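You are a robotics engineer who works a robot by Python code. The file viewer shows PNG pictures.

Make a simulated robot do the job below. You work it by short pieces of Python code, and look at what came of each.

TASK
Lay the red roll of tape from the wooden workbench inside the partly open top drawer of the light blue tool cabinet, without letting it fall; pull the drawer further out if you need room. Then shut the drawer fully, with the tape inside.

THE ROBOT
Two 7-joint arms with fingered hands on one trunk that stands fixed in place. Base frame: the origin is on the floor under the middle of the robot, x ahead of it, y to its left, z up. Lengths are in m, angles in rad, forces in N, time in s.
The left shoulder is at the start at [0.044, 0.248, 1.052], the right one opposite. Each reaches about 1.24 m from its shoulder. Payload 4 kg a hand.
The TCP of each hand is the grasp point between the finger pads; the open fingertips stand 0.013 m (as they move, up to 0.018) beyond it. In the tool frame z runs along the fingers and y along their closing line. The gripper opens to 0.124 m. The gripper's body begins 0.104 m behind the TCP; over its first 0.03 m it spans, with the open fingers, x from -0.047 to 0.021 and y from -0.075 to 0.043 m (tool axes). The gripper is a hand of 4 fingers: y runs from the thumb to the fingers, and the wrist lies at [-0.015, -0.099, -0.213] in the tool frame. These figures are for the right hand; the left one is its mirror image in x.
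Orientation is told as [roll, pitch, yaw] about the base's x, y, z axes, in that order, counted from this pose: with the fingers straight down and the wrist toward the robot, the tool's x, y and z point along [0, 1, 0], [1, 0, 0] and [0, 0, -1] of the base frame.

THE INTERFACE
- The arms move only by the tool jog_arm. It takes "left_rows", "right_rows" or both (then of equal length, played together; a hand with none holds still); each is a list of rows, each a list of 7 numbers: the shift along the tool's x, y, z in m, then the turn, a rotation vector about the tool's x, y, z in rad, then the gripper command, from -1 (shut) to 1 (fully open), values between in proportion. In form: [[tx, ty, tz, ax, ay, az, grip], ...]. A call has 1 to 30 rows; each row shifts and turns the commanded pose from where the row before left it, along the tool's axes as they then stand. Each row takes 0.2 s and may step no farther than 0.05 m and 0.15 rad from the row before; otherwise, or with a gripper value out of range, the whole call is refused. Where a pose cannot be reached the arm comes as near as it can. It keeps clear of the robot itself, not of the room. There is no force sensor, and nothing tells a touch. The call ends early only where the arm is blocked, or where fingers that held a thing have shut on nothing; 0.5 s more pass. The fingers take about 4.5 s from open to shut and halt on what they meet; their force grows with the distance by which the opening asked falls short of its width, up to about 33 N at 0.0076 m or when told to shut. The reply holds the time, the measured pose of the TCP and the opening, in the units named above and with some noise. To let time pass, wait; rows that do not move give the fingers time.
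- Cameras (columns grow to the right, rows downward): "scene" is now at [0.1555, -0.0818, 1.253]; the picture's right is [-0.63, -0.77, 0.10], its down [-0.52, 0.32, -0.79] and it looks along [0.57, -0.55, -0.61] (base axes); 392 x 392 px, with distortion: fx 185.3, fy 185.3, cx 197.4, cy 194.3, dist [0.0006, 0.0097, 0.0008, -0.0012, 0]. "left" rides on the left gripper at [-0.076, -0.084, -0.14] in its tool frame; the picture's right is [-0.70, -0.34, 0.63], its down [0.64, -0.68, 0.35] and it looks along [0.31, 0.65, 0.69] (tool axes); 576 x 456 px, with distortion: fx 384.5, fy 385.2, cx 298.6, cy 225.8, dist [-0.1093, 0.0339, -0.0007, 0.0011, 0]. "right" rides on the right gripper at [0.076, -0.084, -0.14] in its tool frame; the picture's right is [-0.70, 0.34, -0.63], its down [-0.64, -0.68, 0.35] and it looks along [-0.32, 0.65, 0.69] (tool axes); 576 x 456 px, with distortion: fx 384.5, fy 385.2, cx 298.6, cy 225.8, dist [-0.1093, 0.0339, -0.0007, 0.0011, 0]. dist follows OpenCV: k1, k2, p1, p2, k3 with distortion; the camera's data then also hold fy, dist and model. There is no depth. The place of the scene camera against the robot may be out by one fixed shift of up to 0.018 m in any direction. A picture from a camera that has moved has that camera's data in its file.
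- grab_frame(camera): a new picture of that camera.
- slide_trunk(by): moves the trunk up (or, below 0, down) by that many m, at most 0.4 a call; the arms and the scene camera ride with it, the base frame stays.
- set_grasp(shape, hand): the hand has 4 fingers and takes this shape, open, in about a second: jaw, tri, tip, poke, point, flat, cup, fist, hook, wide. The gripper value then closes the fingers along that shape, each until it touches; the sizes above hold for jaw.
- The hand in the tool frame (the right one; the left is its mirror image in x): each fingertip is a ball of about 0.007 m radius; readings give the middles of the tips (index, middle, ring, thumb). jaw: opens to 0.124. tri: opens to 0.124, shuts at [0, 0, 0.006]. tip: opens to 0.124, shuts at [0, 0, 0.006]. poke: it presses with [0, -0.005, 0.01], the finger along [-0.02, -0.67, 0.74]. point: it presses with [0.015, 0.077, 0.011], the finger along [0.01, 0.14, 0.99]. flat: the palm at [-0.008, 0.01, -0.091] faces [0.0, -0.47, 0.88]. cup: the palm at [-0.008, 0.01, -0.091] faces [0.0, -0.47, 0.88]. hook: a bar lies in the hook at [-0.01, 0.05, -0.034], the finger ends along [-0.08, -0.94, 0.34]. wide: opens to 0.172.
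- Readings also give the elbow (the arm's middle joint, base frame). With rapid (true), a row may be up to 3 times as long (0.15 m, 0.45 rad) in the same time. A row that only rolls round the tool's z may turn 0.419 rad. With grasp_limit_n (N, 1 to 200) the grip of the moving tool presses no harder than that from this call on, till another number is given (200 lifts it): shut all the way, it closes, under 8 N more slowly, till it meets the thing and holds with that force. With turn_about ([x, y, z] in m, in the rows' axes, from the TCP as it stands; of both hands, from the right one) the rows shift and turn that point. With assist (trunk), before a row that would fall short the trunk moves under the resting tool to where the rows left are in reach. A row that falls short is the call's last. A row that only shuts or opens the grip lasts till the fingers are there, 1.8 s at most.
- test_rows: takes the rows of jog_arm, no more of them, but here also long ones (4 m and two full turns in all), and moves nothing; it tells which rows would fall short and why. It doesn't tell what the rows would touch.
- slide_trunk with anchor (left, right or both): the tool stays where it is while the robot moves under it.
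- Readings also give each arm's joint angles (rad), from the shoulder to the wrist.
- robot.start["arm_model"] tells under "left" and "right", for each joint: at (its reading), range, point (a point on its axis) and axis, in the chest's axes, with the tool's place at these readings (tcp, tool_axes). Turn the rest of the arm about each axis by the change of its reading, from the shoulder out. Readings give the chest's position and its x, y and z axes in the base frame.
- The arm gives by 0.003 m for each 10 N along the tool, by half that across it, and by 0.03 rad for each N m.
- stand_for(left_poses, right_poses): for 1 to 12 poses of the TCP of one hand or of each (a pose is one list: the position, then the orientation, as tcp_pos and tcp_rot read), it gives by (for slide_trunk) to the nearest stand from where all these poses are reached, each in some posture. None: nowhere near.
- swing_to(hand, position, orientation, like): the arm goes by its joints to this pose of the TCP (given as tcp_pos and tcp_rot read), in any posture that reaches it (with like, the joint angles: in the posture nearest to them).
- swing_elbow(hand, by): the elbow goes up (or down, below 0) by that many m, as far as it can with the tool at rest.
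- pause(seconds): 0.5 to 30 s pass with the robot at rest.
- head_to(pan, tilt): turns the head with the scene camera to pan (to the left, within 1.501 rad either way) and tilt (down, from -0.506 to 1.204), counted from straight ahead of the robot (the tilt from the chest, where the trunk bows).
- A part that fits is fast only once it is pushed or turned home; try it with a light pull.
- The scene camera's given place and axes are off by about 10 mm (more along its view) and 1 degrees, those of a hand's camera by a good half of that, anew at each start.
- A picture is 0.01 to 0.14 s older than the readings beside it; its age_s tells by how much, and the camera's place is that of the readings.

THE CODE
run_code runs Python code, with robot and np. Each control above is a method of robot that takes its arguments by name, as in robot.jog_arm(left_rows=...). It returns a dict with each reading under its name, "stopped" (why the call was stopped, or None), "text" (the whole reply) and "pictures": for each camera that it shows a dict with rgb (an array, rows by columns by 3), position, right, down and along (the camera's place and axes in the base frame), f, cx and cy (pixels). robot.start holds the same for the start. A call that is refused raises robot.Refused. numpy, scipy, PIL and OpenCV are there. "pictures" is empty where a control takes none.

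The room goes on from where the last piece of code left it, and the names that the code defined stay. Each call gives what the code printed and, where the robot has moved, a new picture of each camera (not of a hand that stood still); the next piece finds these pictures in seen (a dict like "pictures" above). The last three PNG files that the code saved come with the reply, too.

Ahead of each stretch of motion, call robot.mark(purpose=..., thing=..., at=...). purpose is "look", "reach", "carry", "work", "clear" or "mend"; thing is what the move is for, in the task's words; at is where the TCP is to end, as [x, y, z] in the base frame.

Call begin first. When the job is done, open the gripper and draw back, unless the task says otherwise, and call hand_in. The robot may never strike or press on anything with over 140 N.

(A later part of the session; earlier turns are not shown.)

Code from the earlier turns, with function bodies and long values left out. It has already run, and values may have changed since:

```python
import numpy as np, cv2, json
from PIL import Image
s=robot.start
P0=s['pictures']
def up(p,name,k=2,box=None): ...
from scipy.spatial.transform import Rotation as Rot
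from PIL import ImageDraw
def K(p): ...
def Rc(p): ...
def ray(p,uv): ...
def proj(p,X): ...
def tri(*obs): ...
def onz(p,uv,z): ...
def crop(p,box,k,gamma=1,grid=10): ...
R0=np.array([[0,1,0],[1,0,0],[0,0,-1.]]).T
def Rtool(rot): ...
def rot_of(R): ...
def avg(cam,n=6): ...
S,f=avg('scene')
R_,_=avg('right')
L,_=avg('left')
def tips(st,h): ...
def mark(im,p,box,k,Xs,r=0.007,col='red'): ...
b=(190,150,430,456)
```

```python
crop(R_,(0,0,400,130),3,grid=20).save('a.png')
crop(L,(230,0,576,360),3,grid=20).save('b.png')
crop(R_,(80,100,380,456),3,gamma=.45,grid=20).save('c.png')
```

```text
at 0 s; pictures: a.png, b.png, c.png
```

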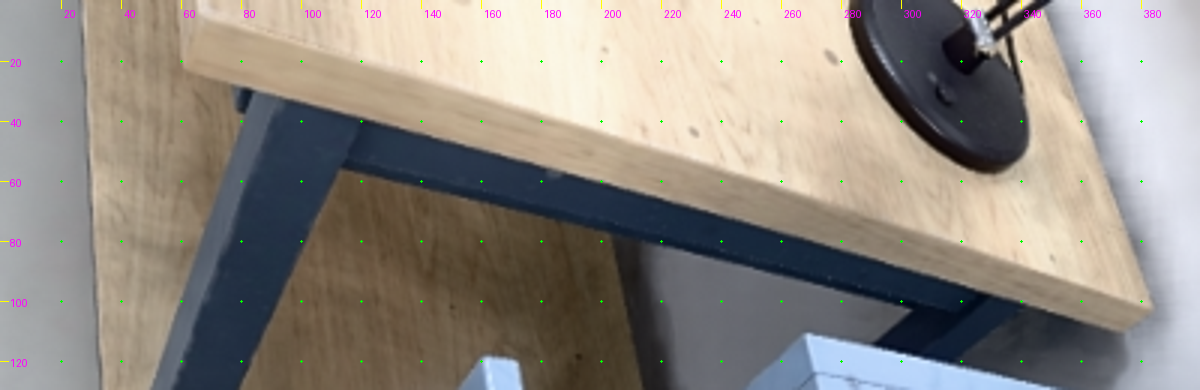

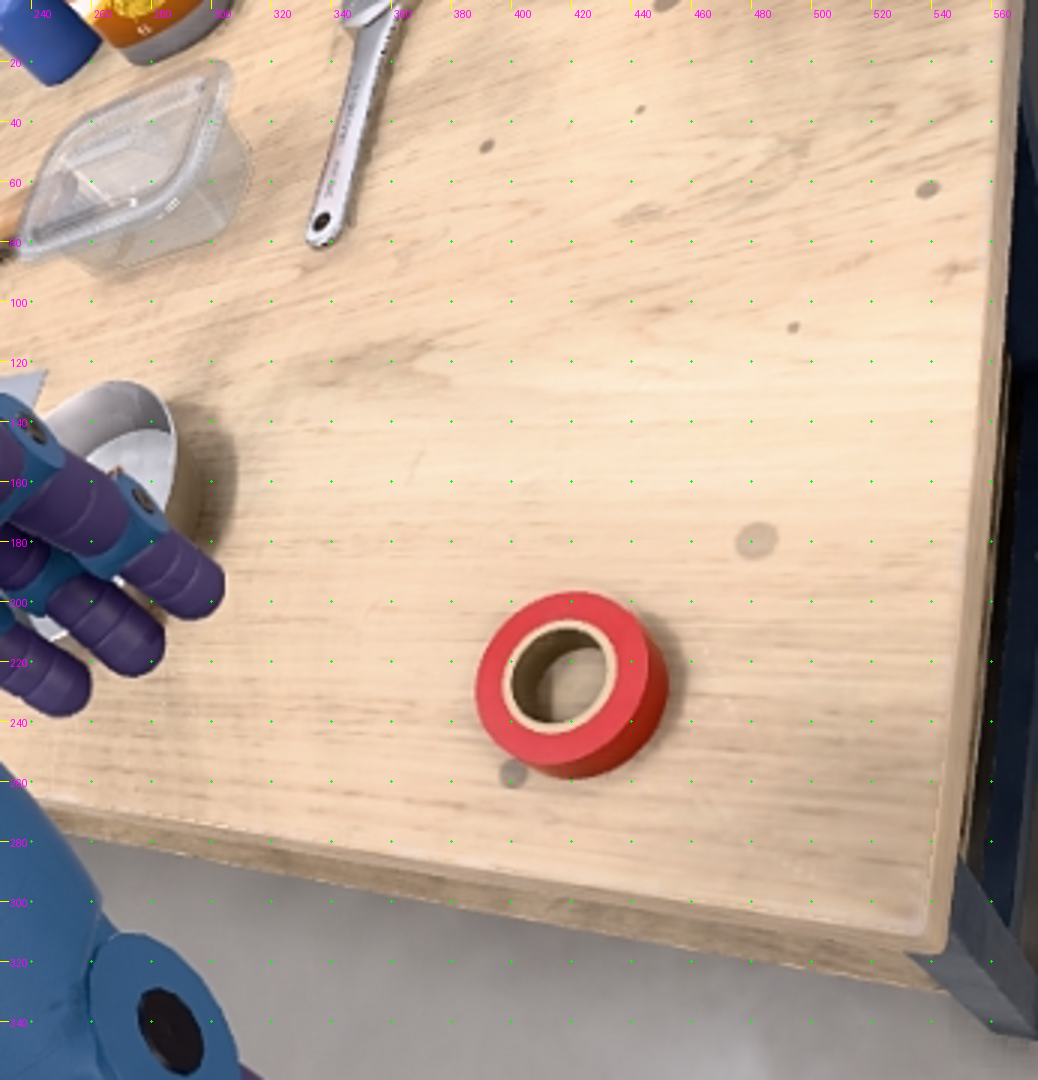

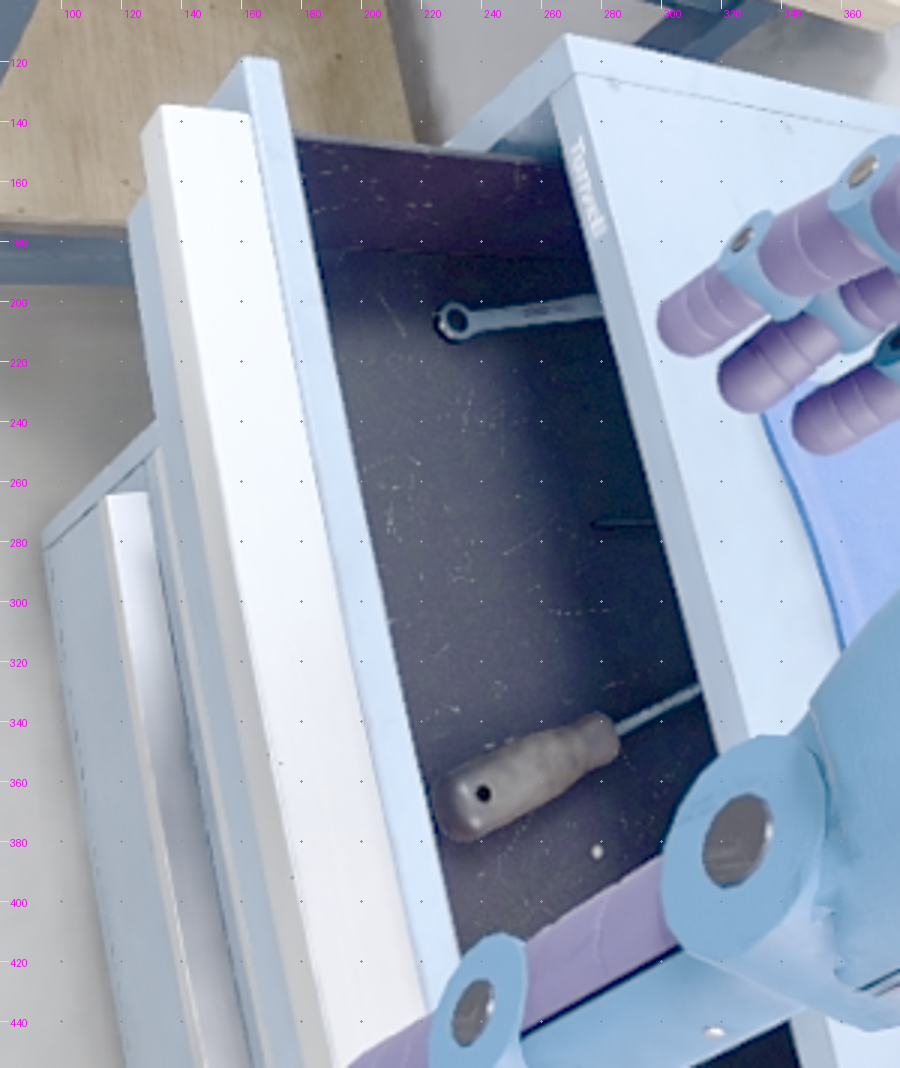

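```python
from scipy.optimize import least_squares
def corr(p,c):
    R=Rc(p);q=dict(p);q['position']=np.array(p['position'])+R@c[:3]
    R2=R@Rot.from_rotvec(c[3:]).as_matrix();q['right'],q['down'],q['along']=R2.T;return q
def W(th,u,n,z): return np.array([n*np.cos(th)-u*np.sin(th),n*np.sin(th)+u*np.cos(th),z])
def Wi(th,X): return np.array([-X[0]*np.sin(th)+X[1]*np.cos(th),X[0]*np.cos(th)+X[1]*np.sin(th),X[2]])
par=dict(th=-.76,thb=-.76,uL=.235,uR=-.43,nF=.92,nB=1.4,zT=.965,udL=.21,udR=-.41,ndo=.77,ndi=.785,zdt=.94,zdb=.8,uhL=.19,uhR=-.39,nh=.735,zht=.938,zhb=.916,ubR=.39,nbF=.69,nbB=1.41,zbT=.9,zbB=.86)
free={'tape':[.8965,-.1565,.92],'wr':[1.19,-.2,.91],'foot':[.86,-.17,0]}
hand={'d1':[.012,-.06,-.05],'d2':[.01,-.067,-.02],'i1':[.015,.066,-.012],'r1':[-.018,.06,-.03],'i2':[.015,.06,-.035],'sc':[.008,-.07,-.04]}
for k,v in {**free,**hand}.items():
    for i in range(3): par[k+str(i)]=v[i]
for c in 'SRL':
    for i in range(6): par['c'+c+str(i)]=0.
views={'S0':('S',S),'R0':('R',R_),'L0':('L',L)}
def pt(m,spec):
    if callable(spec): return spec(m)
    if isinstance(spec,np.ndarray): return spec
    if isinstance(spec,str): return np.array([m[spec+str(i)] for i in range(3)])
    g=lambda a: m[a] if isinstance(a,str) else a
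    return W(*[g(a) for a in spec])
def hp(k,st,h):
    return lambda m: np.array(st[h+'_tcp_pos'])+Rtool(st[h+'_tcp_rot'])@(pt(m,k)*([-1,1,1] if h=='left' else 1))
obs=[];lines=[]
def O(v,spec,uv,sg=.7): obs.append((v,spec,np.array(uv,float),sg))
def LN(v,a,b,uvs,sg=.7):
    for uv in uvs: lines.append((v,a,b,uv,sg))
tl,tr=tips(s,'left'),tips(s,'right')
for X,uv in zip(tr[:3],[(310.8,206),(330.8,225.2),(355.2,239)]): O('R0',X,uv,1.5)
for X,uv in zip(tl[:3],[(292.2,193.7),(272.6,212.8),(248.3,226.6)]): O('L0',X,uv,1.5)
O('S0',tr[3],(265.3,107.8),.8);O('S0',tr[0],(220,95.6),.8);O('S0',tr[2],(228,93.5),1)
O('S0',tl[3],(45.3,105),.8);O('S0',tl[2],(21.7,90.3),.8);O('S0',tl[1],(31,93),.8)
for k,a,b in [('d1',(325,379),(286.3,343)),('d2',(237.3,436.8),(368.8,405.6)),('i1',(326.7,178.8),(277,166)),('r1',(380,212.5),(225.5,199.5)),('i2',(366.7,156),(241,142.5)),('sc',(317.3,443.3),(293,406.7))]:
    O('R0',hp(k,s,'right'),a,1);O('L0',hp(k,s,'left'),b,1)
O('S0',hp('d1',s,'right'),(261.3,73.4),.8);O('S0',hp('d2',s,'right'),(263,95),.8)
O('S0',('th','uL','nF','zT'),(157.2,132));O('R0',('th','uL','nF','zT'),(268.5,110.7))
O('S0',('th','uR','nF','zT'),(320,156.3));O('S0',('th','uL','nB','zT'),(176.5,107));O('S0',('th','uR','nB','zT'),(287.5,123.3),1.5)
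O('S0',('th','uL','nF',0),(159.3,264),1);O('S0',('th','uR','nF',0),(252,277),1);O('R0',('th','uL','nF',0),(93.5,277),1.5)
O('S0',('th','udL','ndo','zdt'),(153,155));O('R0',('th','udL','ndo','zdt'),(160.7,118.3))
O('S0',('th','udL','ndi','zdt'),(153.8,152.7));O('R0',('th','udL','ndi','zdt'),(172,119.5))
O('S0',('th','udL','ndo','zdb'),(153.8,187));O('R0',('th','udL','ndo','zdb'),(122,173),1)
O('S0',('th','udR','ndo','zdt'),(329,180.3));O('S0',('th','udR','ndo','zdb'),(309.5,209.7),1)
O('S0',('th','uhL','nh','zht'),(157.7,161));O('R0',('th','uhL','nh','zht'),(133.3,134.6))
O('S0',('th','uhL','ndo','zht'),(160,156));O('R0',('th','uhL','ndo','zht'),(162.3,137.6))
O('S0',('th','uhL','nh','zhb'),(157.7,166.7));O('R0',('th','uhL','nh','zhb'),(126.5,144.5))
O('S0',('th','uhR','nh','zht'),(326.5,185.3));O('S0',('th','uhR','ndo','zht'),(322,179.7))
LN('R0',('th','udL','ndi','zdt'),('th','udR','ndi','zdt'),[(198.7,258),(232.5,418)])
LN('R0',('th','uhL','nh','zht'),('th','uhR','nh','zht'),[(153,258),(191,455)],1)
LN('R0',('th','uhL','ndo','zht'),('th','uhR','ndo','zht'),[(184.5,258),(220.5,437)],1)
LN('R0',('th','uL','nF','zT'),('th','uR','nF','zT'),[(306,258),(329,345)],1)
LN('R0',('th','uL','nF','zT'),('th','uL','nB','zT'),[(329,123.7),(379,135)],1)
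O('S0',('thb','ubR','nbB','zbT'),(151,115.3));O('R0',('thb','ubR','nbB','zbT'),(384,102.5),1)
O('R0',('thb','ubR','nbB','zbB'),(374.5,110.3),1)
O('S0',('thb','ubR','nbF','zbT'),(91.7,170.5));O('L0',('thb','ubR','nbF','zbT'),(545,317.5),1.5);O('R0',('thb','ubR','nbF','zbT'),(66,8),1.5)
O('S0',('thb','ubR','nbF','zbB'),(94,178.7));O('R0',('thb','ubR','nbF','zbB'),(60.5,23),1)
LN('L0',('thb','ubR','nbF','zbT'),('thb','ubR','nbB','zbT'),[(570.5,2),(562,140)],1.5)
LN('L0',('thb','ubR','nbF','zbB'),('thb',1.,'nbF','zbB'),[(252,277),(429,310),(540,329.5)],1)
LN('S0',('thb','ubR','nbF','zbB'),('thb',1.,'nbF','zbB'),[(40,171.3)],.7)
LN('R0',('thb','ubR','nbF','zbB'),('thb','ubR','nbB','zbB'),[(120,39),(339,100.7)],1)
O('S0','tape',(67.8,151));O('L0','tape',(415.9,224.8))
O('S0','wr',(63,126.4));O('L0','wr',(336.8,73.3))
extra=[lambda m:(m['wr2']-m['zbT']-.007)/.003, lambda m:(m['foot0']-.86),lambda m:m['foot1'],lambda m:m['foot2']]
def cams(m): return {v:corr(p,np.array([m['c'+c+str(i)] for i in range(6)])) for v,(c,p) in views.items()}
def resid(x,keys):
    m=dict(zip(keys,x));C=cams(m);r=[]
    for v,sp,uv,sg in obs: r+=list((proj(C[v],pt(m,sp))[0]-uv)/sg)
    for v,a,b,uv,sg in lines:
        o,d=ray(C[v],uv);nn=np.cross(pt(m,a)-o,pt(m,b)-o);r.append(d@nn/np.linalg.norm(nn)*C[v]['f']/sg)
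    for c,sp,sr in(('S',.014,.017),('R',.006,.01),('L',.006,.01)):
        r+=[m['c'+c+str(i)]/(sp if i<3 else sr) for i in range(6)]
    r+=[e(m) for e in extra]
    return np.array(r)
def solve(show=True):
    global par,C
    keys=list(par);res=least_squares(resid,[par[k] for k in keys],args=(keys,),loss='soft_l1',f_scale=1.5,x_scale=.01,max_nfev=30)
    par=dict(zip(keys,res.x));cov=np.linalg.pinv(res.jac.T@res.jac);sd=np.sqrt(np.diag(cov));C=cams(par)
    print('rms',np.sqrt(np.mean(res.fun**2)))
    if show: print('; '.join(f'{k}={v:.4f}±{e:.4f}' for k,v,e in zip(keys,res.x,sd)))
    for i,(v,sp,uv,sg) in enumerate(obs):
        e=res.fun[2*i:2*i+2]
        if np.linalg.norm(e)>2.2: print('  off',v,uv,e*sg)
solve()
for uv in[(538.7,62.3),(494,108.6),(443,36),(481.5,179.5),(391.7,48)]:
    X=onz(C['L0'],uv,par['zbT']);print(uv,X,proj(C['R0'],X),proj(C['S0'],X))
```

```text
rms 0.5987055288291488
th=-0.7797±0.0041; thb=-0.7800±0.0046; uL=0.2331±0.0048; uR=-0.4402±0.0059; nF=0.9048±0.0034; nB=1.3555±0.0171; zT=0.9720±0.0026; udL=0.2104±0.0039; udR=-0.4177±0.0054; ndo=0.7574±0.0021; ndi=0.7723±0.0021; zdt=0.9483±0.0022; zdb=0.8043±0.0033; uhL=0.1861±0.0037; uhR=-0.3940±0.0051; nh=0.7240±0.0020; zht=0.9454±0.0021; zhb=0.9225±0.0025; ubR=0.3912±0.0037; nbF=0.6751±0.0032; nbB=1.3609±0.0092; zbT=0.9008±0.0029; zbB=0.8694±0.0027; tape0=0.8931±0.0035; tape1=-0.1628±0.0014; tape2=0.9190±0.0040; wr0=1.1957±0.0083; wr1=-0.2078±0.0021; wr2=0.9063±0.0041; foot0=0.8600±1.0000; foot1=0.0000±1.0000; foot2=0.0000±1.0000; d10=0.0135±0.0015; d11=-0.0442±0.0014; d12=-0.0615±0.0018; d20=0.0098±0.0013; d21=-0.0598±0.0014; d22=-0.0249±0.0020; i10=0.0113±0.0065; i11=0.0842±0.0181; i12=-0.0053±0.0144; r10=-0.0255±0.0099; r11=0.0862±0.0175; r12=-0.0144±0.0128; i20=0.0105±0.0063; i21=0.0846±0.0172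; i22=-0.0344±0.0107; sc0=0.0041±0.0033; sc1=-0.0574±0.0019; sc2=-0.0551±0.0040; cS0=0.0112±0.0030; cS1=-0.0016±0.0023; cS2=0.0001±0.0019; cS3=-0.0057±0.0035; cS4=0.0146±0.0044; cS5=-0.0026±0.0027; cR0=0.0018±0.0010; cR1=-0.0020±0.0008; cR2=0.0005±0.0023; cR3=-0.0077±0.0032; cR4=-0.0011±0.0038; cR5=-0.0085±0.0032; cL0=-0.0050±0.0012; cL1=0.0088±0.0011; cL2=-0.0029±0.0025; cL3=0.0029±0.0053; cL4=0.0001±0.0049; cL5=-0.0104±0.0062
  off L0 [545.  317.5] [-0.2959  4.7188]
(538.7, 62.3) [ 0.9607 -0.3648  0.9008] [[235.5015  44.7404]] [[118.3742 139.9019]]
(494, 108.6) [ 0.9535 -0.3011  0.9008] [[205.4894  17.2621]] [[103.9073 142.9396]]
(443, 36) [ 1.0947 -0.3362  0.9008] [[256.6071   8.1657]] [[100.9406 130.5092]]
(481.5, 179.5) [ 0.8966 -0.2401  0.9008] [[156.8171  -1.2744]] [[ 92.6436 151.1357]]
(391.7, 48) [ 1.1518 -0.2863  0.9008] [[250.8267 -19.6523]] [[ 85.6319 127.7942]]
at 0 s; pictures: none, as the robot has not moved
```

```python
def addpt(k,X):
    for i in range(3): par[k+str(i)]=X[i]
for k,a,b in[('sa',(538.7,62.3),(231,43.6)),('sb',(494,108.6),(201,16))]:
    addpt(k,onz(C['L0'],a,.9));O('L0',k,a);O('R0',k,b);extra.append(lambda m,k=k:(m[k+'2']-m['zbT'])/.001)
obs=[o for o in obs if not(o[0]=='L0' and o[2][0]==545)]
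solve()
th=par['th']
def onplane(p,uv,ax,val):
    o,d=ray(p,uv);o=Wi(th,o);d=Wi(th,d);return o+d*(val-o[ax])/d[ax]
for uv in[(387.8,230),(445.6,219),(421,196.6),(412,254.4),(397,207),(434,243.5)]:
    X=onz(C['L0'],uv,par['tape2']);print('r',np.linalg.norm(X-pt(par,'tape')))
T=pt(par,'tape')
b=(370,180,470,280);im=crop(L,b,10,grid=0);d=ImageDraw.Draw(im)
for r,h in[(.0315,0),(.0315,.019),(.017,0),(.017,.019)]:
    uv=proj(C['L0'],[T+[r*np.cos(t),r*np.sin(t),-h] for t in np.linspace(0,6.283,50)]);d.line([((u-b[0]+.5)*10,(w-b[1]+.5)*10) for u,w in uv],fill='blue')
im.save('a.png')
for u in(.205,.2,.195,.19):
    print(u,'wall top',onplane(C['R0'],(180,146),0,u),onplane(C['R0'],(255,154),0,u),'floor',onplane(C['R0'],(200,182.7),0,u),onplane(C['R0'],(265,186),0,u))
print('opening top',onplane(C['R0'],(262.8,132),1,par['nF']))
for nm,uv in[('ring',(231,207)),('wrench',(280,201)),('sd end',(226,367)),('sd neck',(285,343)),('sd upper',(232,353)),('thin',(278,274)),('hid',(206,295))]:
    print(nm,onplane(C['R0'],uv,2,.82))
crop(R_,(170,130,300,230),8,gamma=.4).save('b.png')
crop(S,(0,0,100,115),9).save('c.png')
```

```text
rms 0.6667828377081083
th=-0.7838±0.0042; thb=-0.7788±0.0046; uL=0.2386±0.0047; uR=-0.4362±0.0058; nF=0.9068±0.0034; nB=1.3603±0.0169; zT=0.9712±0.0026; udL=0.2148±0.0039; udR=-0.4136±0.0053; ndo=0.7583±0.0020; ndi=0.7731±0.0020; zdt=0.9479±0.0022; zdb=0.8042±0.0032; uhL=0.1904±0.0037; uhR=-0.3901±0.0050; nh=0.7248±0.0019; zht=0.9449±0.0021; zhb=0.9220±0.0025; ubR=0.3894±0.0039; nbF=0.6730±0.0033; nbB=1.3642±0.0085; zbT=0.9029±0.0025; zbB=0.8716±0.0026; tape0=0.8906±0.0034; tape1=-0.1615±0.0013; tape2=0.9209±0.0039; wr0=1.1888±0.0076; wr1=-0.2058±0.0020; wr2=0.9086±0.0038; foot0=0.8600±1.0000; foot1=0.0000±1.0000; foot2=0.0000±1.0000; d10=0.0143±0.0014; d11=-0.0445±0.0014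; d12=-0.0617±0.0017; d20=0.0100±0.0013; d21=-0.0597±0.0014; d22=-0.0242±0.0019; i10=0.0122±0.0073; i11=0.0818±0.0200; i12=-0.0071±0.0158; r10=-0.0230±0.0108; r11=0.0819±0.0189; r12=-0.0175±0.0138; i20=0.0142±0.0067; i21=0.0750±0.0181; i22=-0.0402±0.0113; sc0=0.0042±0.0034; sc1=-0.0573±0.0019; sc2=-0.0546±0.0042; cS0=0.0106±0.0030; cS1=-0.0009±0.0022; cS2=0.0003±0.0019; cS3=-0.0046±0.0034; cS4=0.0146±0.0044; cS5=-0.0015±0.0027; cR0=0.0011±0.0010; cR1=-0.0019±0.0008; cR2=0.0008±0.0023; cR3=-0.0069±0.0032; cR4=0.0020±0.0036; cR5=-0.0049±0.0032; cL0=-0.0038±0.0011; cL1=0.0076±0.0011; cL2=-0.0034±0.0025; cL3=-0.0031±0.0052; cL4=-0.0046±0.0046; cL5=-0.0042±0.0056; sa0=0.9560±0.0038; sa1=-0.3606±0.0018; sa2=0.9029±0.0026; sb0=0.9491±0.0036; sb1=-0.2978±0.0015; sb2=0.9030±0.0026
  off R0 [66.  8.] [-5.3789 -2.8275]
  off R0 [60.5 23. ] [-4.6916  0.0064]
r 0.03138245664398908
r 0.030472018466981478
r 0.03080167678971931
r 0.03097857084626723
r 0.031986173420015446
r 0.02904135152154259
0.205 wall top [0.205  0.7994 0.9078] [0.205  0.9186 0.9093] floor [0.205  0.8813 0.8033] [0.205  1.0149 0.8031]
0.2 wall top [0.2    0.7948 0.916 ] [0.2    0.9117 0.9174] floor [0.2    0.8751 0.8135] [0.2    1.006  0.8134]
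0.195 wall top [0.195  0.7903 0.9241] [0.195  0.9047 0.9255] floor [0.195  0.8689 0.8238] [0.195  0.9971 0.8236]
0.19 wall top [0.19   0.7857 0.9322] [0.19   0.8977 0.9336] floor [0.19   0.8626 0.8341] [0.19   0.9882 0.8339]
opening top [0.2167 0.9068 0.9505]
ring [0.1562 0.9187 0.82  ]
wrench [0.1684 1.0264 0.82  ]
sd end [-0.08    0.8506  0.82  ]
sd neck [-0.072   0.9609  0.82  ]
sd upper [-0.0641  0.8647  0.82  ]
thin [0.0375 0.981  0.82  ]
hid [0.0226 0.8435 0.82  ]
at 0 s; pictures: a.png, b.png, c.png
```

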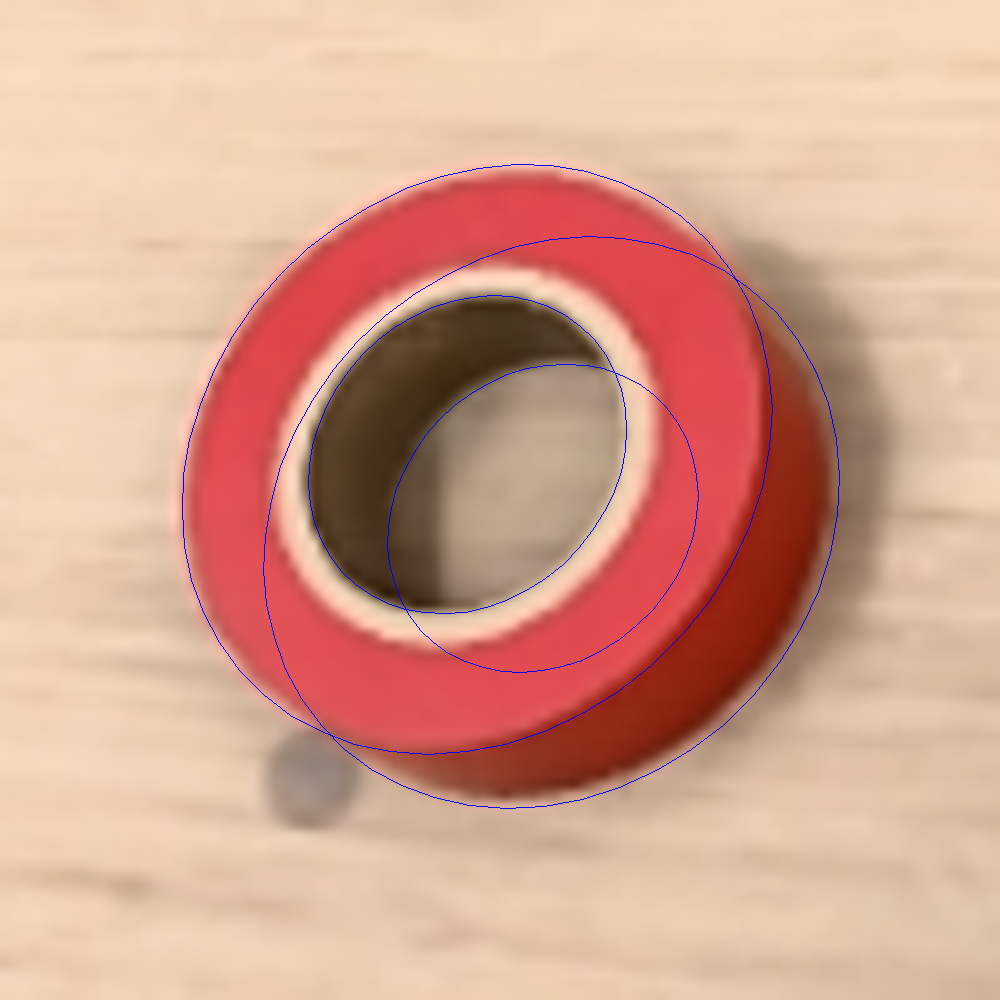

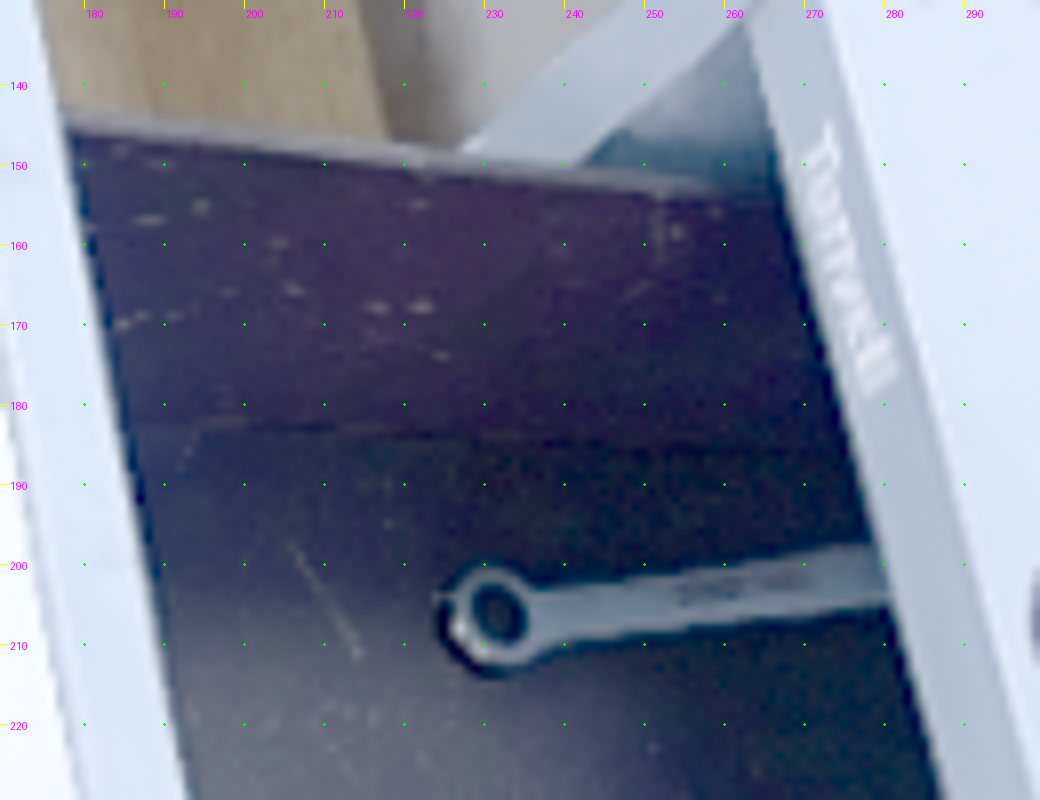

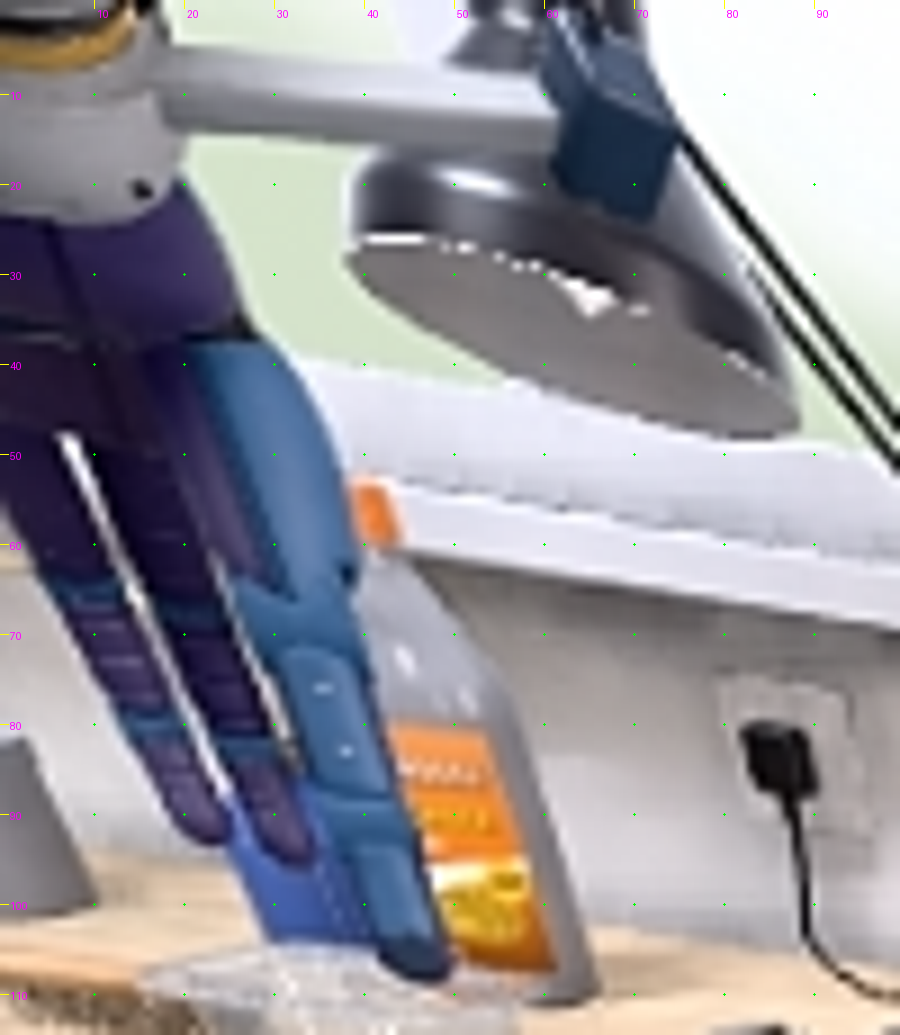

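```python
Cs=C['S0']
print('lamp base',tri((Cs,(111,116)),(C['R0'],(319,19))), np.linalg.norm(onz(Cs,(94.5,118),.915)-onz(Cs,(128,120),.915)))
o,d=ray(Cs,(63.5,37))
for t in np.arange(.7,1.3,.1):
    X=o+d*t; dep=(X-o)@Cs['along']
    a=ray(Cs,(38,28))[1];b_=ray(Cs,(88.5,46))[1]
    print(round(t,2),X,'dia',round(t*np.arccos(a@b_),3),'L',proj(C['L0'],X),'R',proj(C['R0'],X))
# lower arm of the lamp: two planes
def plane(p,a,b):
    o,d1=ray(p,a);_,d2=ray(p,b);n=np.cross(d1,d2);return o,n/np.linalg.norm(n)
o2,n2=plane(C['R0'],(328,12),(346,0));o1,d1=ray(Cs,(106.5,59));print('lamp elbow',o1+d1*((o2-o1)@n2)/(d1@n2))
print('cam in scene',proj(Cs,C['L0']['position']),proj(Cs,C['L0']['position']-[0,0,.02]))

from scipy.spatial.transform import Slerp
from scipy.interpolate import CubicSpline
def g_of(w): return float(np.clip(2*w/.124-1,-1,1))
def rows_from(p0,Ra,poses):
    rows=[];p=np.array(p0,float);R=Ra
    for q,Q,g in poses:
        rows.append([*(R.T@(q-p)),*Rot.from_matrix(R.T@Q).as_rotvec(),g]);p=np.array(q);R=Q
    return [[float(x) for x in r] for r in rows]
def ease(n,ramp=.3):
    t=(np.arange(n)+.5)/n;v=np.minimum(1,np.minimum(t,1-t)/ramp);v=np.sin(v*np.pi/2);return np.cumsum(v)/v.sum()
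def bez(P,t):
    P=[np.array(p,float) for p in P]
    while len(P)>1: P=[a*(1-t)+b*t for a,b in zip(P[:-1],P[1:])]
    return P[0]
def path(P,Ra,Rb,n,g0,g1=None,rot=(0,1),gr=(0,1),ramp=.3):
    g1=g0 if g1 is None else g1
    ts=np.linspace(0,1,400);X=np.array([bez(P,t) for t in ts]);Ls=np.r_[0,np.cumsum(np.linalg.norm(np.diff(X,axis=0),axis=1))]
    sl=Slerp([0,1],Rot.from_matrix([Ra,Rb]));out=[]
    for i,e in enumerate(ease(n,ramp)):
        t=np.interp(e*Ls[-1],Ls,ts);f=lambda w,e=e:float(np.clip((e-w[0])/(w[1]-w[0]),0,1))
        out.append((bez(P,t),sl(f(rot)).as_matrix(),g0+(g1-g0)*f(gr,(i+1)/n)))
    return out
st=s
def pose(h): return np.array(st[h+'_tcp_pos']),Rtool(st[h+'_tcp_rot'])
def show(r):
    print({k:v for k,v in r.items() if k not in('pictures','text')})
th=-.7825
Rd=Rtool([0,0,th])
p,R=pose('right')
G=W(th,-.16,.749,.936)
print(robot.test_rows(right_rows=rows_from(p,R,[(G+[0,0,.05],Rd,.4),(G,Rd,.4),(G+W(th,0,-.11,0),Rd,.4)]))['text'])
Rp=Rtool([0,-.7,th])
print(robot.test_rows(right_rows=rows_from(p,R,[(G+[0,0,.05],Rd,.4),(G,Rd,.4),(G+W(th,0,-.11,0),Rd,.4),(G+W(th,0,-.11,.05),Rd,.4),(G+W(th,-.03,-.18,.05),Rp,.4),(G+W(th,-.03,-.18,0),Rp,.4),(G+W(th,-.03,.12,0),Rp,.4)]))['text'])
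p,R=pose('left')
Tg=np.array([T[0],T[1],.918]);Pl=W(th,.045,.793,.832)
print(robot.test_rows(left_rows=rows_from(p,R,[(Tg+[0,0,.06],Rtool([0,0,-.45]),.5),(Tg,Rtool([0,0,-.45]),.5),(Tg+[0,0,.1],Rtool([0,0,-.45]),.5),(Pl+[0,0,.19],Rd,.5),(Pl,Rd,.5)]))['text'])
```

```text
lamp base (array([ 1.2292, -0.4356,  0.9222]), [0.0005, 0.0005]) 0.16391345907150556
0.7 [ 0.8354 -0.2289  1.2379] dia 0.1 L [[ 239.171  -159.1739]] R [[ 257.9097 -319.5189]]
0.8 [ 0.9334 -0.2487  1.2355] dia 0.114 L [[ 224.0436 -189.6029]] R [[ 312.6924 -255.428 ]]
0.9 [ 1.0314 -0.2685  1.2332] dia 0.128 L [[ 216.8047 -204.5043]] R [[ 348.397  -217.8644]]
1.0 [ 1.1294 -0.2882  1.2308] dia 0.143 L [[ 212.5442 -213.393 ]] R [[ 373.8682 -192.3517]]
1.1 [ 1.2274 -0.308   1.2284] dia 0.157 L [[ 209.7336 -219.3073]] R [[ 393.0171 -173.6104]]
1.2 [ 1.3254 -0.3278  1.226 ] dia 0.171 L [[ 207.7394 -223.5291]] R [[ 407.9466 -159.1589]]
1.3 [ 1.4234 -0.3476  1.2237] dia 0.185 L [[ 206.2504 -226.6952]] R [[ 419.9114 -147.6357]]
lamp elbow [ 1.3076 -0.4856  1.1653]
cam in scene [[62.2264 24.2227]] [[66.0329 38.4363]]
right hand would fall short: row 3 (row 3: joint 4 at its end (1 is at the shoulder); short by 0.036 m and 0.0 rad; the last pose is in reach with the trunk moved by -0.1 m; with assist the robot looks for a place from which the rows are in reach)
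right fingertips at the last pose, as now bent (base frame): [[0.393, -0.606, 0.933], [0.381, -0.618, 0.933], [0.369, -0.631, 0.938], [0.289, -0.514, 0.936]]
right hand would fall short: row 3, 4, 5, 6, 7 (row 3: joint 4 at its end (1 is at the shoulder); short by 0.036 m and 0.0 rad; another posture of the arm reaches the last pose; with assist the robot looks for a place from which the rows are in reach)
right fingertips at the last pose, as now bent (base frame): [[0.525, -0.781, 0.979], [0.513, -0.793, 0.979], [0.499, -0.803, 0.983], [0.443, -0.71, 0.893]]
left hand would fall short: row 4, 5 (row 4: the arm would meet the other arm; short by 0.004 m and 0.0 rad; another posture of the arm reaches the last pose; with assist the robot looks for a place from which the rows are in reach)
left fingertips at the last pose, as now bent (base frame): [[0.636, -0.581, 0.829], [0.648, -0.569, 0.829], [0.66, -0.558, 0.834], [0.543, -0.478, 0.833]]
at 0 s; pictures: scene
```

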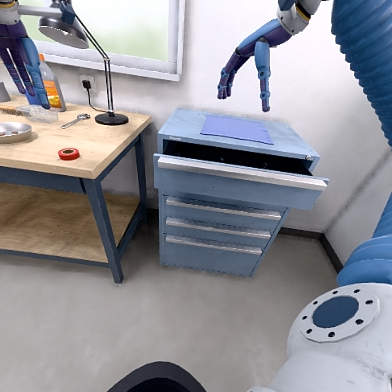

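```python
print('wall',Wi(th,onz(Cs,(320,239),0)),Wi(th,onz(Cs,(337,272),0)))
b=(250,0,340,60);im=crop(S,b,10,gamma=.7);mark(im,Cs,b,10,[C['R0']['position']],r=.004);mark(im,Cs,b,10,[R_['position']],r=.02,col='yellow').save('a.png')
b=(20,0,110,60);im=crop(S,b,10,gamma=.7);mark(im,Cs,b,10,[C['L0']['position']],r=.004);mark(im,Cs,b,10,[L['position']],r=.02,col='yellow').save('b.png')
pl,Rl=pose('left');pr,Rr=pose('right')
def Rdir(yaw,pitch=0): return Rtool([0,pitch,yaw])
Rpick=Rdir(-.8);Tg=np.array([T[0],T[1],.923])
for phi in(0,.1,.2):
    Rpl=Rdir(th-np.pi/2+phi);Pl=W(th,.045,.83,.832)
    Rpush=Rdir(th,.12);Q=W(th,-.28,.625,.94)
    lp=[(Tg+[0,0,.07],Rpick,.45),(Tg,Rpick,0),(Tg+[0,0,.08],Rpick,0),(Pl+[0,0,.19],Rpl,0),(Pl,Rpl,0),(Pl+[0,0,.2],Rpl,0),(Pl+[0,0,.2],Rpl,0)]
    rp=[(pr,Rr,1),(Q+[0,0,.06],Rpush,1),(Q,Rpush,1),(Q,Rpush,1),(Q,Rpush,1),(Q,Rpush,1),(Q+W(th,0,.18,0),Rpush,1)]
    print(phi,robot.test_rows(left_rows=rows_from(pl,Rl,lp),right_rows=rows_from(pr,Rr,rp))['text'])
print(Wi(th,Q+Rpush@[-.015,-.099,-.213]),np.linalg.norm(Q+Rpush@[-.015,-.099,-.213]-[.043,-.248,1.052]))
```

```text
wall [-1.1597  1.3869  0.    ] [-1.1465  1.0578  0.    ]
0 left hand would fall short: row 4, 5, 6, 7 (row 4: the arm would meet the robot's body; short by 0.091 m and 0.297 rad; no clear posture reaches the last pose from here; it does with the tool turned by [-0.367, -0.367, 0.0] rad about the base axes; with assist the robot looks for a place from which the rows are in reach)
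left fingertips at the last pose, as now bent (base frame): [[0.564, -0.596, 1.029], [0.576, -0.608, 1.029], [0.588, -0.621, 1.034], [0.667, -0.504, 1.033]]
right fingertips at the last pose, as now bent (base frame): [[0.425, -0.808, 0.929], [0.413, -0.82, 0.929], [0.402, -0.833, 0.934], [0.322, -0.717, 0.949]]
0.1 left hand would fall short: row 4, 5, 6, 7 (row 4: joint 2 at its end (1 is at the shoulder); short by 0.084 m and 0.244 rad; no clear posture reaches the last pose from here; it does with the tool turned by [-0.332, -0.401, 0.0] rad about the base axes; with assist the robot looks for a place from which the rows are in reach)
left fingertips at the last pose, as now bent (base frame): [[0.569, -0.601, 1.029], [0.582, -0.612, 1.029], [0.595, -0.624, 1.034], [0.662, -0.499, 1.033]]
right fingertips at the last pose, as now bent (base frame): [[0.425, -0.808, 0.929], [0.413, -0.82, 0.929], [0.402, -0.833, 0.934], [0.322, -0.717, 0.949]]
0.2 left hand would fall short: row 4, 5, 6, 7 (row 4: the arm would meet the robot's body; short by 0.073 m and 0.209 rad; no clear posture reaches the last pose from here; it does with the tool turned by [-0.297, -0.436, 0.0] rad about the base axes; with assist the robot looks for a place from which the rows are in reach)
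left fingertips at the last pose, as now bent (base frame): [[0.574, -0.606, 1.029], [0.588, -0.615, 1.029], [0.602, -0.626, 1.034], [0.657, -0.495, 1.033]]
right fingertips at the last pose, as now bent (base frame): [[0.425, -0.808, 0.929], [0.413, -0.82, 0.929], [0.402, -0.833, 0.934], [0.322, -0.717, 0.949]]
[-0.295   0.5522  1.1633] 0.39375235995586194
at 0 s; pictures: scene, a.png, b.png
```

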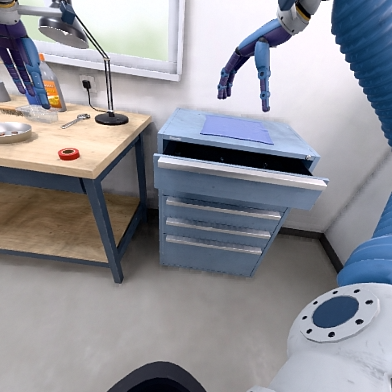

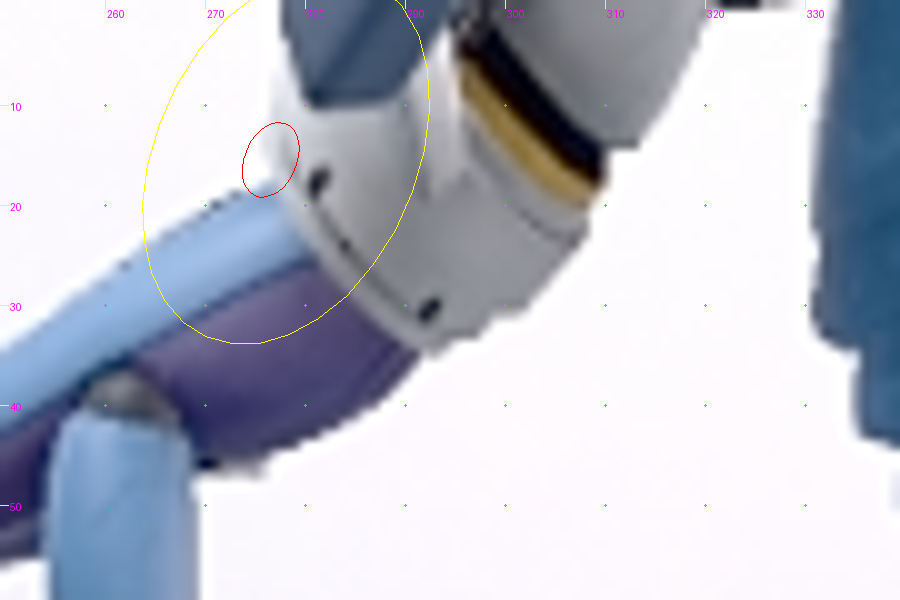

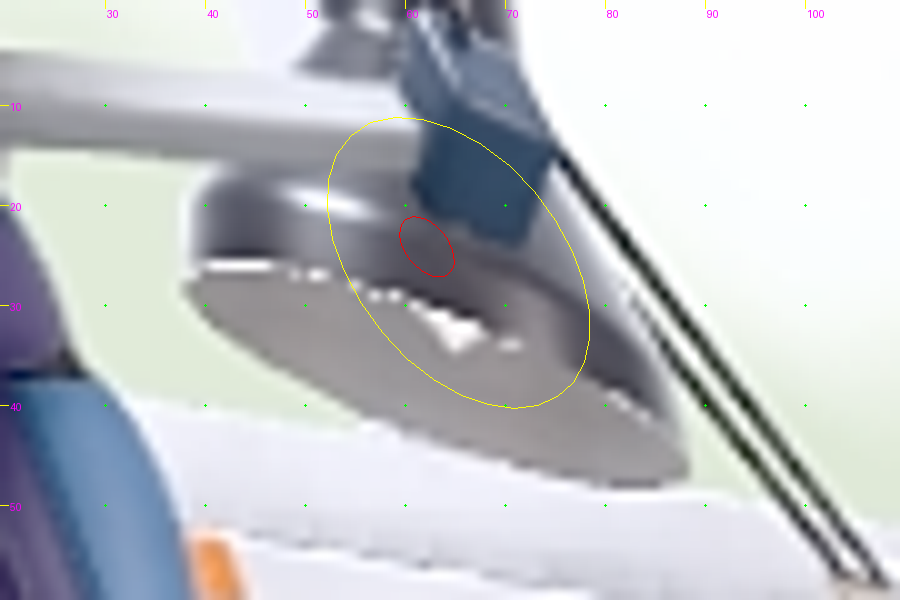

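```python
print('lock',onplane(Cs,(308,157),1,.90))
Rh=Rdir(th,.35);TIP=np.array([0,.069,.005])
def rt(u,n,z): return W(th,u,n,z)-Rh@TIP   # TCP for a fingertip place
uR=-.28
Rpl=Rdir(th);Rpick=Rdir(-.45);Pl=W(th,.06,.80,.834)
lp=[(pl,Rl,1)]*5+[(Tg+[0,0,.07],Rpick,.45),(Tg,Rpick,0),(Tg+[0,0,.08],Rpick,0),(Pl+[0,0,.19],Rpl,0),(Pl,Rpl,0),(Pl+[0,0,.22],Rpl,0),(Pl+[0,0,.22],Rpl,0)]
rp=[(rt(uR,.8,.925),Rh,1),(rt(uR,.70,.925),Rh,1),(rt(uR,.705,.975),Rh,1),(rt(uR,.62,.975),Rh,1)]+[(rt(uR,.62,.925),Rh,1)]*7+[(rt(uR,.868,.925),Rh,1)]
print(robot.test_rows(left_rows=rows_from(pl,Rl,lp),right_rows=rows_from(pr,Rr,rp))['text'])
for q,Q_,g in rp[:5]: print(np.linalg.norm(q+Q_@[-.015,-.099,-.213]-[.043,-.248,1.052]))
E=rt(uR,.80,.925)
ps=path([pr,pr*.4+.6*(E+[0,0,.17]),E+[0,0,.13],E],Rr,Rh,13,1,rot=(0,.8))
rows=rows_from(pr,Rr,ps)
print(np.array([Wi(th,q+Q_@TIP) for q,Q_,g in ps]));print(np.linalg.norm(np.array(rows)[:,:3],axis=1),np.linalg.norm(np.array(rows)[:,3:6],axis=1))
print(robot.test_rows(right_rows=rows)['text'])
```

```text
lock [-0.3881  0.9     0.9635]
every row is in reach
left fingertips at the last pose, as now bent (base frame): [[0.651, -0.575, 1.051], [0.663, -0.563, 1.051], [0.676, -0.552, 1.056], [0.559, -0.472, 1.055]]
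right fingertips at the last pose, as now bent (base frame): [[0.421, -0.804, 0.927], [0.409, -0.816, 0.927], [0.399, -0.83, 0.931], [0.325, -0.719, 0.978]]
0.5498993766734452
0.4583353831123929
0.47984500807110764
0.4082351416471404
0.3880939610073009
[[ 0.0035  0.7389  1.1624]
 [-0.0187  0.7451  1.1567]
 [-0.0516  0.7541  1.1471]
 [-0.09    0.7638  1.134 ]
 [-0.1282  0.7728  1.1181]
 [-0.1653  0.7809  1.0989]
 [-0.2     0.7877  1.0756]
 [-0.2311  0.7931  1.0478]
 [-0.2568  0.7966  1.0156]
 [-0.2729  0.7986  0.9816]
 [-0.2785  0.7997  0.9522]
 [-0.2799  0.8     0.9321]
 [-0.28    0.8     0.925 ]]
[0.0071 0.0202 0.03   0.035  0.0355 0.0355 0.0354 0.0354 0.0354 0.035  0.03   0.0201 0.0071] [0.0209 0.0595 0.0885 0.1034 0.1047 0.1047 0.1047 0.1047 0.1047 0.0587 0.     0.     0.    ]
every row is in reach
right fingertips at the last pose, as now bent (base frame): [[0.373, -0.756, 0.927], [0.361, -0.768, 0.927], [0.351, -0.782, 0.931], [0.277, -0.671, 0.978]]
at 0 s; pictures: scene
```

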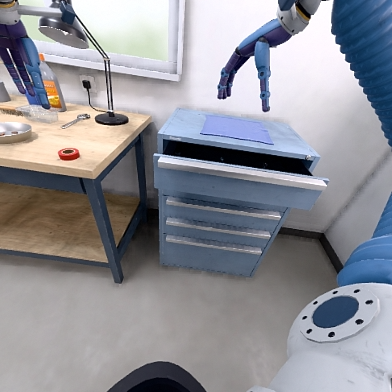

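```python
uR=-.30
cmd={'left':(pl,Rl,1.),'right':(pr,Rr,1.)}
def go(h,ps,**kw):
    global st
    rows=rows_from(cmd[h][0],cmd[h][1],ps)
    r=robot.jog_arm(**{h+'_rows':rows},**kw);st={**st,**r};cmd[h]=ps[-1]
    p,R=pose(h)
    print('stopped',r['stopped'],'t',r['t'],'pos',p,'room',Wi(th,p),'err',p-ps[-1][0],'roterr',Rot.from_matrix(R@ps[-1][1].T).as_rotvec())
    print('width',r[h+'_width'],'tips',r[h+'_fingertips']);print('tips room',np.array([Wi(th,x) for x in tips(st,h)]).tolist())
    print('joints',r[h+'_joint angles'],'elbow',r[h+'_elbow'],'chest',r['chest position'])
    return r
E=rt(uR,.80,.925)
robot.mark(purpose='reach',thing='top drawer of the tool cabinet',at=E.tolist())
r=go('right',path([pr,pr*.4+.6*(E+[0,0,.17]),E+[0,0,.13],E],Rr,Rh,13,1,rot=(0,.8)))
```

```text
stopped None t 4.9 pos [ 0.3101 -0.7339  0.9559] room [-0.3018  0.7373  0.9559] err [-0.001  -0.0016  0.0025] roterr [-0.     -0.0014  0.0002]
width 0.1236 tips [[0.0076, 0.0688, 0.0047], [-0.0098, 0.0692, 0.0054], [-0.0255, 0.0699, -0.0007], [0.0006, -0.069, 0.001]]
tips room [[-0.2941738538769978, 0.8003918698098561, 0.9279637543545485], [-0.3115730777195471, 0.8005311347576655, 0.927152819738704], [-0.3272777987172172, 0.8032773636799864, 0.9326309549224638], [-0.30124166444583933, 0.6721654925038081, 0.9785559693360057]]
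joints [-0.909, 1.1, 1.606, 2.124, 1.391, -1.89, 0.777] elbow [-0.1379, -0.7292, 0.9565] chest [0.0086, -0.0048, 1.0561]
at 5 s; pictures: scene, right
```

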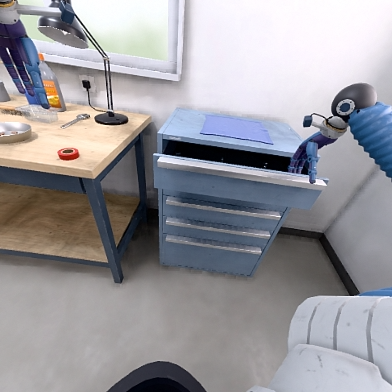

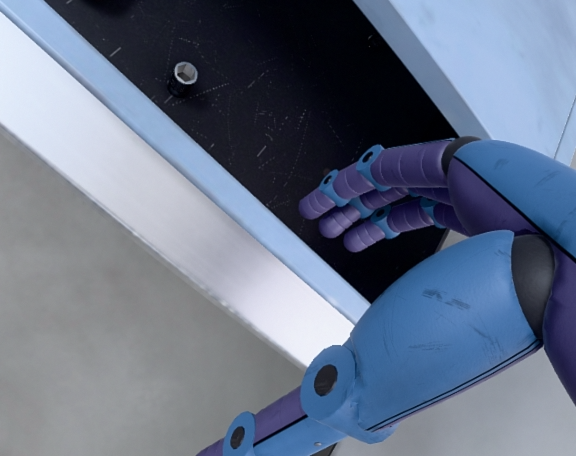

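```python
def cc(p,c): return corr(p,np.array([par['c'+c+str(i)] for i in range(6)]))
def overlay(p,c,name,k=2,box=None,dn=0,gamma=.6,extra_lines=[]):
    q=cc(p,c);box=box or (0,0,p['rgb'].shape[1],p['rgb'].shape[0]);im=crop(p,box,k,gamma=gamma,grid=20);d=ImageDraw.Draw(im);m=par;t=m['th']
    Ls=[((m['udL'],m[a]+dn,m[z]),(m['udR'],m[a]+dn,m[z])) for a,z in(('ndi','zdt'),('ndo','zdt'),('ndo','zdb'))]+[((m['uhL'],m['nh']+dn,m[z]),(m['uhR'],m['nh']+dn,m[z])) for z in('zht','zhb')]+[((m['uL'],m['nF'],m['zT']),(m['uR'],m['nF'],m['zT'])),((m['uR'],m['nF'],m['zT']),(m['uR'],m['nB'],m['zT']))]+extra_lines
    for a,b in Ls:
        X=np.linspace(W(t,*a),W(t,*b),120);Xc=(X-q['position'])@Rc(q);ok=(Xc[:,2]>.02)&(np.hypot(Xc[:,0],Xc[:,1])<1.3*Xc[:,2])
        if ok.any():
            for u,w in proj(q,X[ok]):
                x,y=(u-box[0]+.5)*k,(w-box[1]+.5)*k;d.ellipse([x-1,y-1,x+1,y+1],fill='red')
    im.save(name);return q
R1,_=avg('right');S1,_=avg('scene')
overlay(R1,'R','a.png');q=overlay(S1,'S','b.png',5,(140,80,380,230))
b=(270,130,350,210);mark(crop(S1,b,10),q,b,10,tips(st,'right')).save('c.png');st1=dict(st)
```

```text
at 5 s; pictures: a.png, b.png, c.png
```

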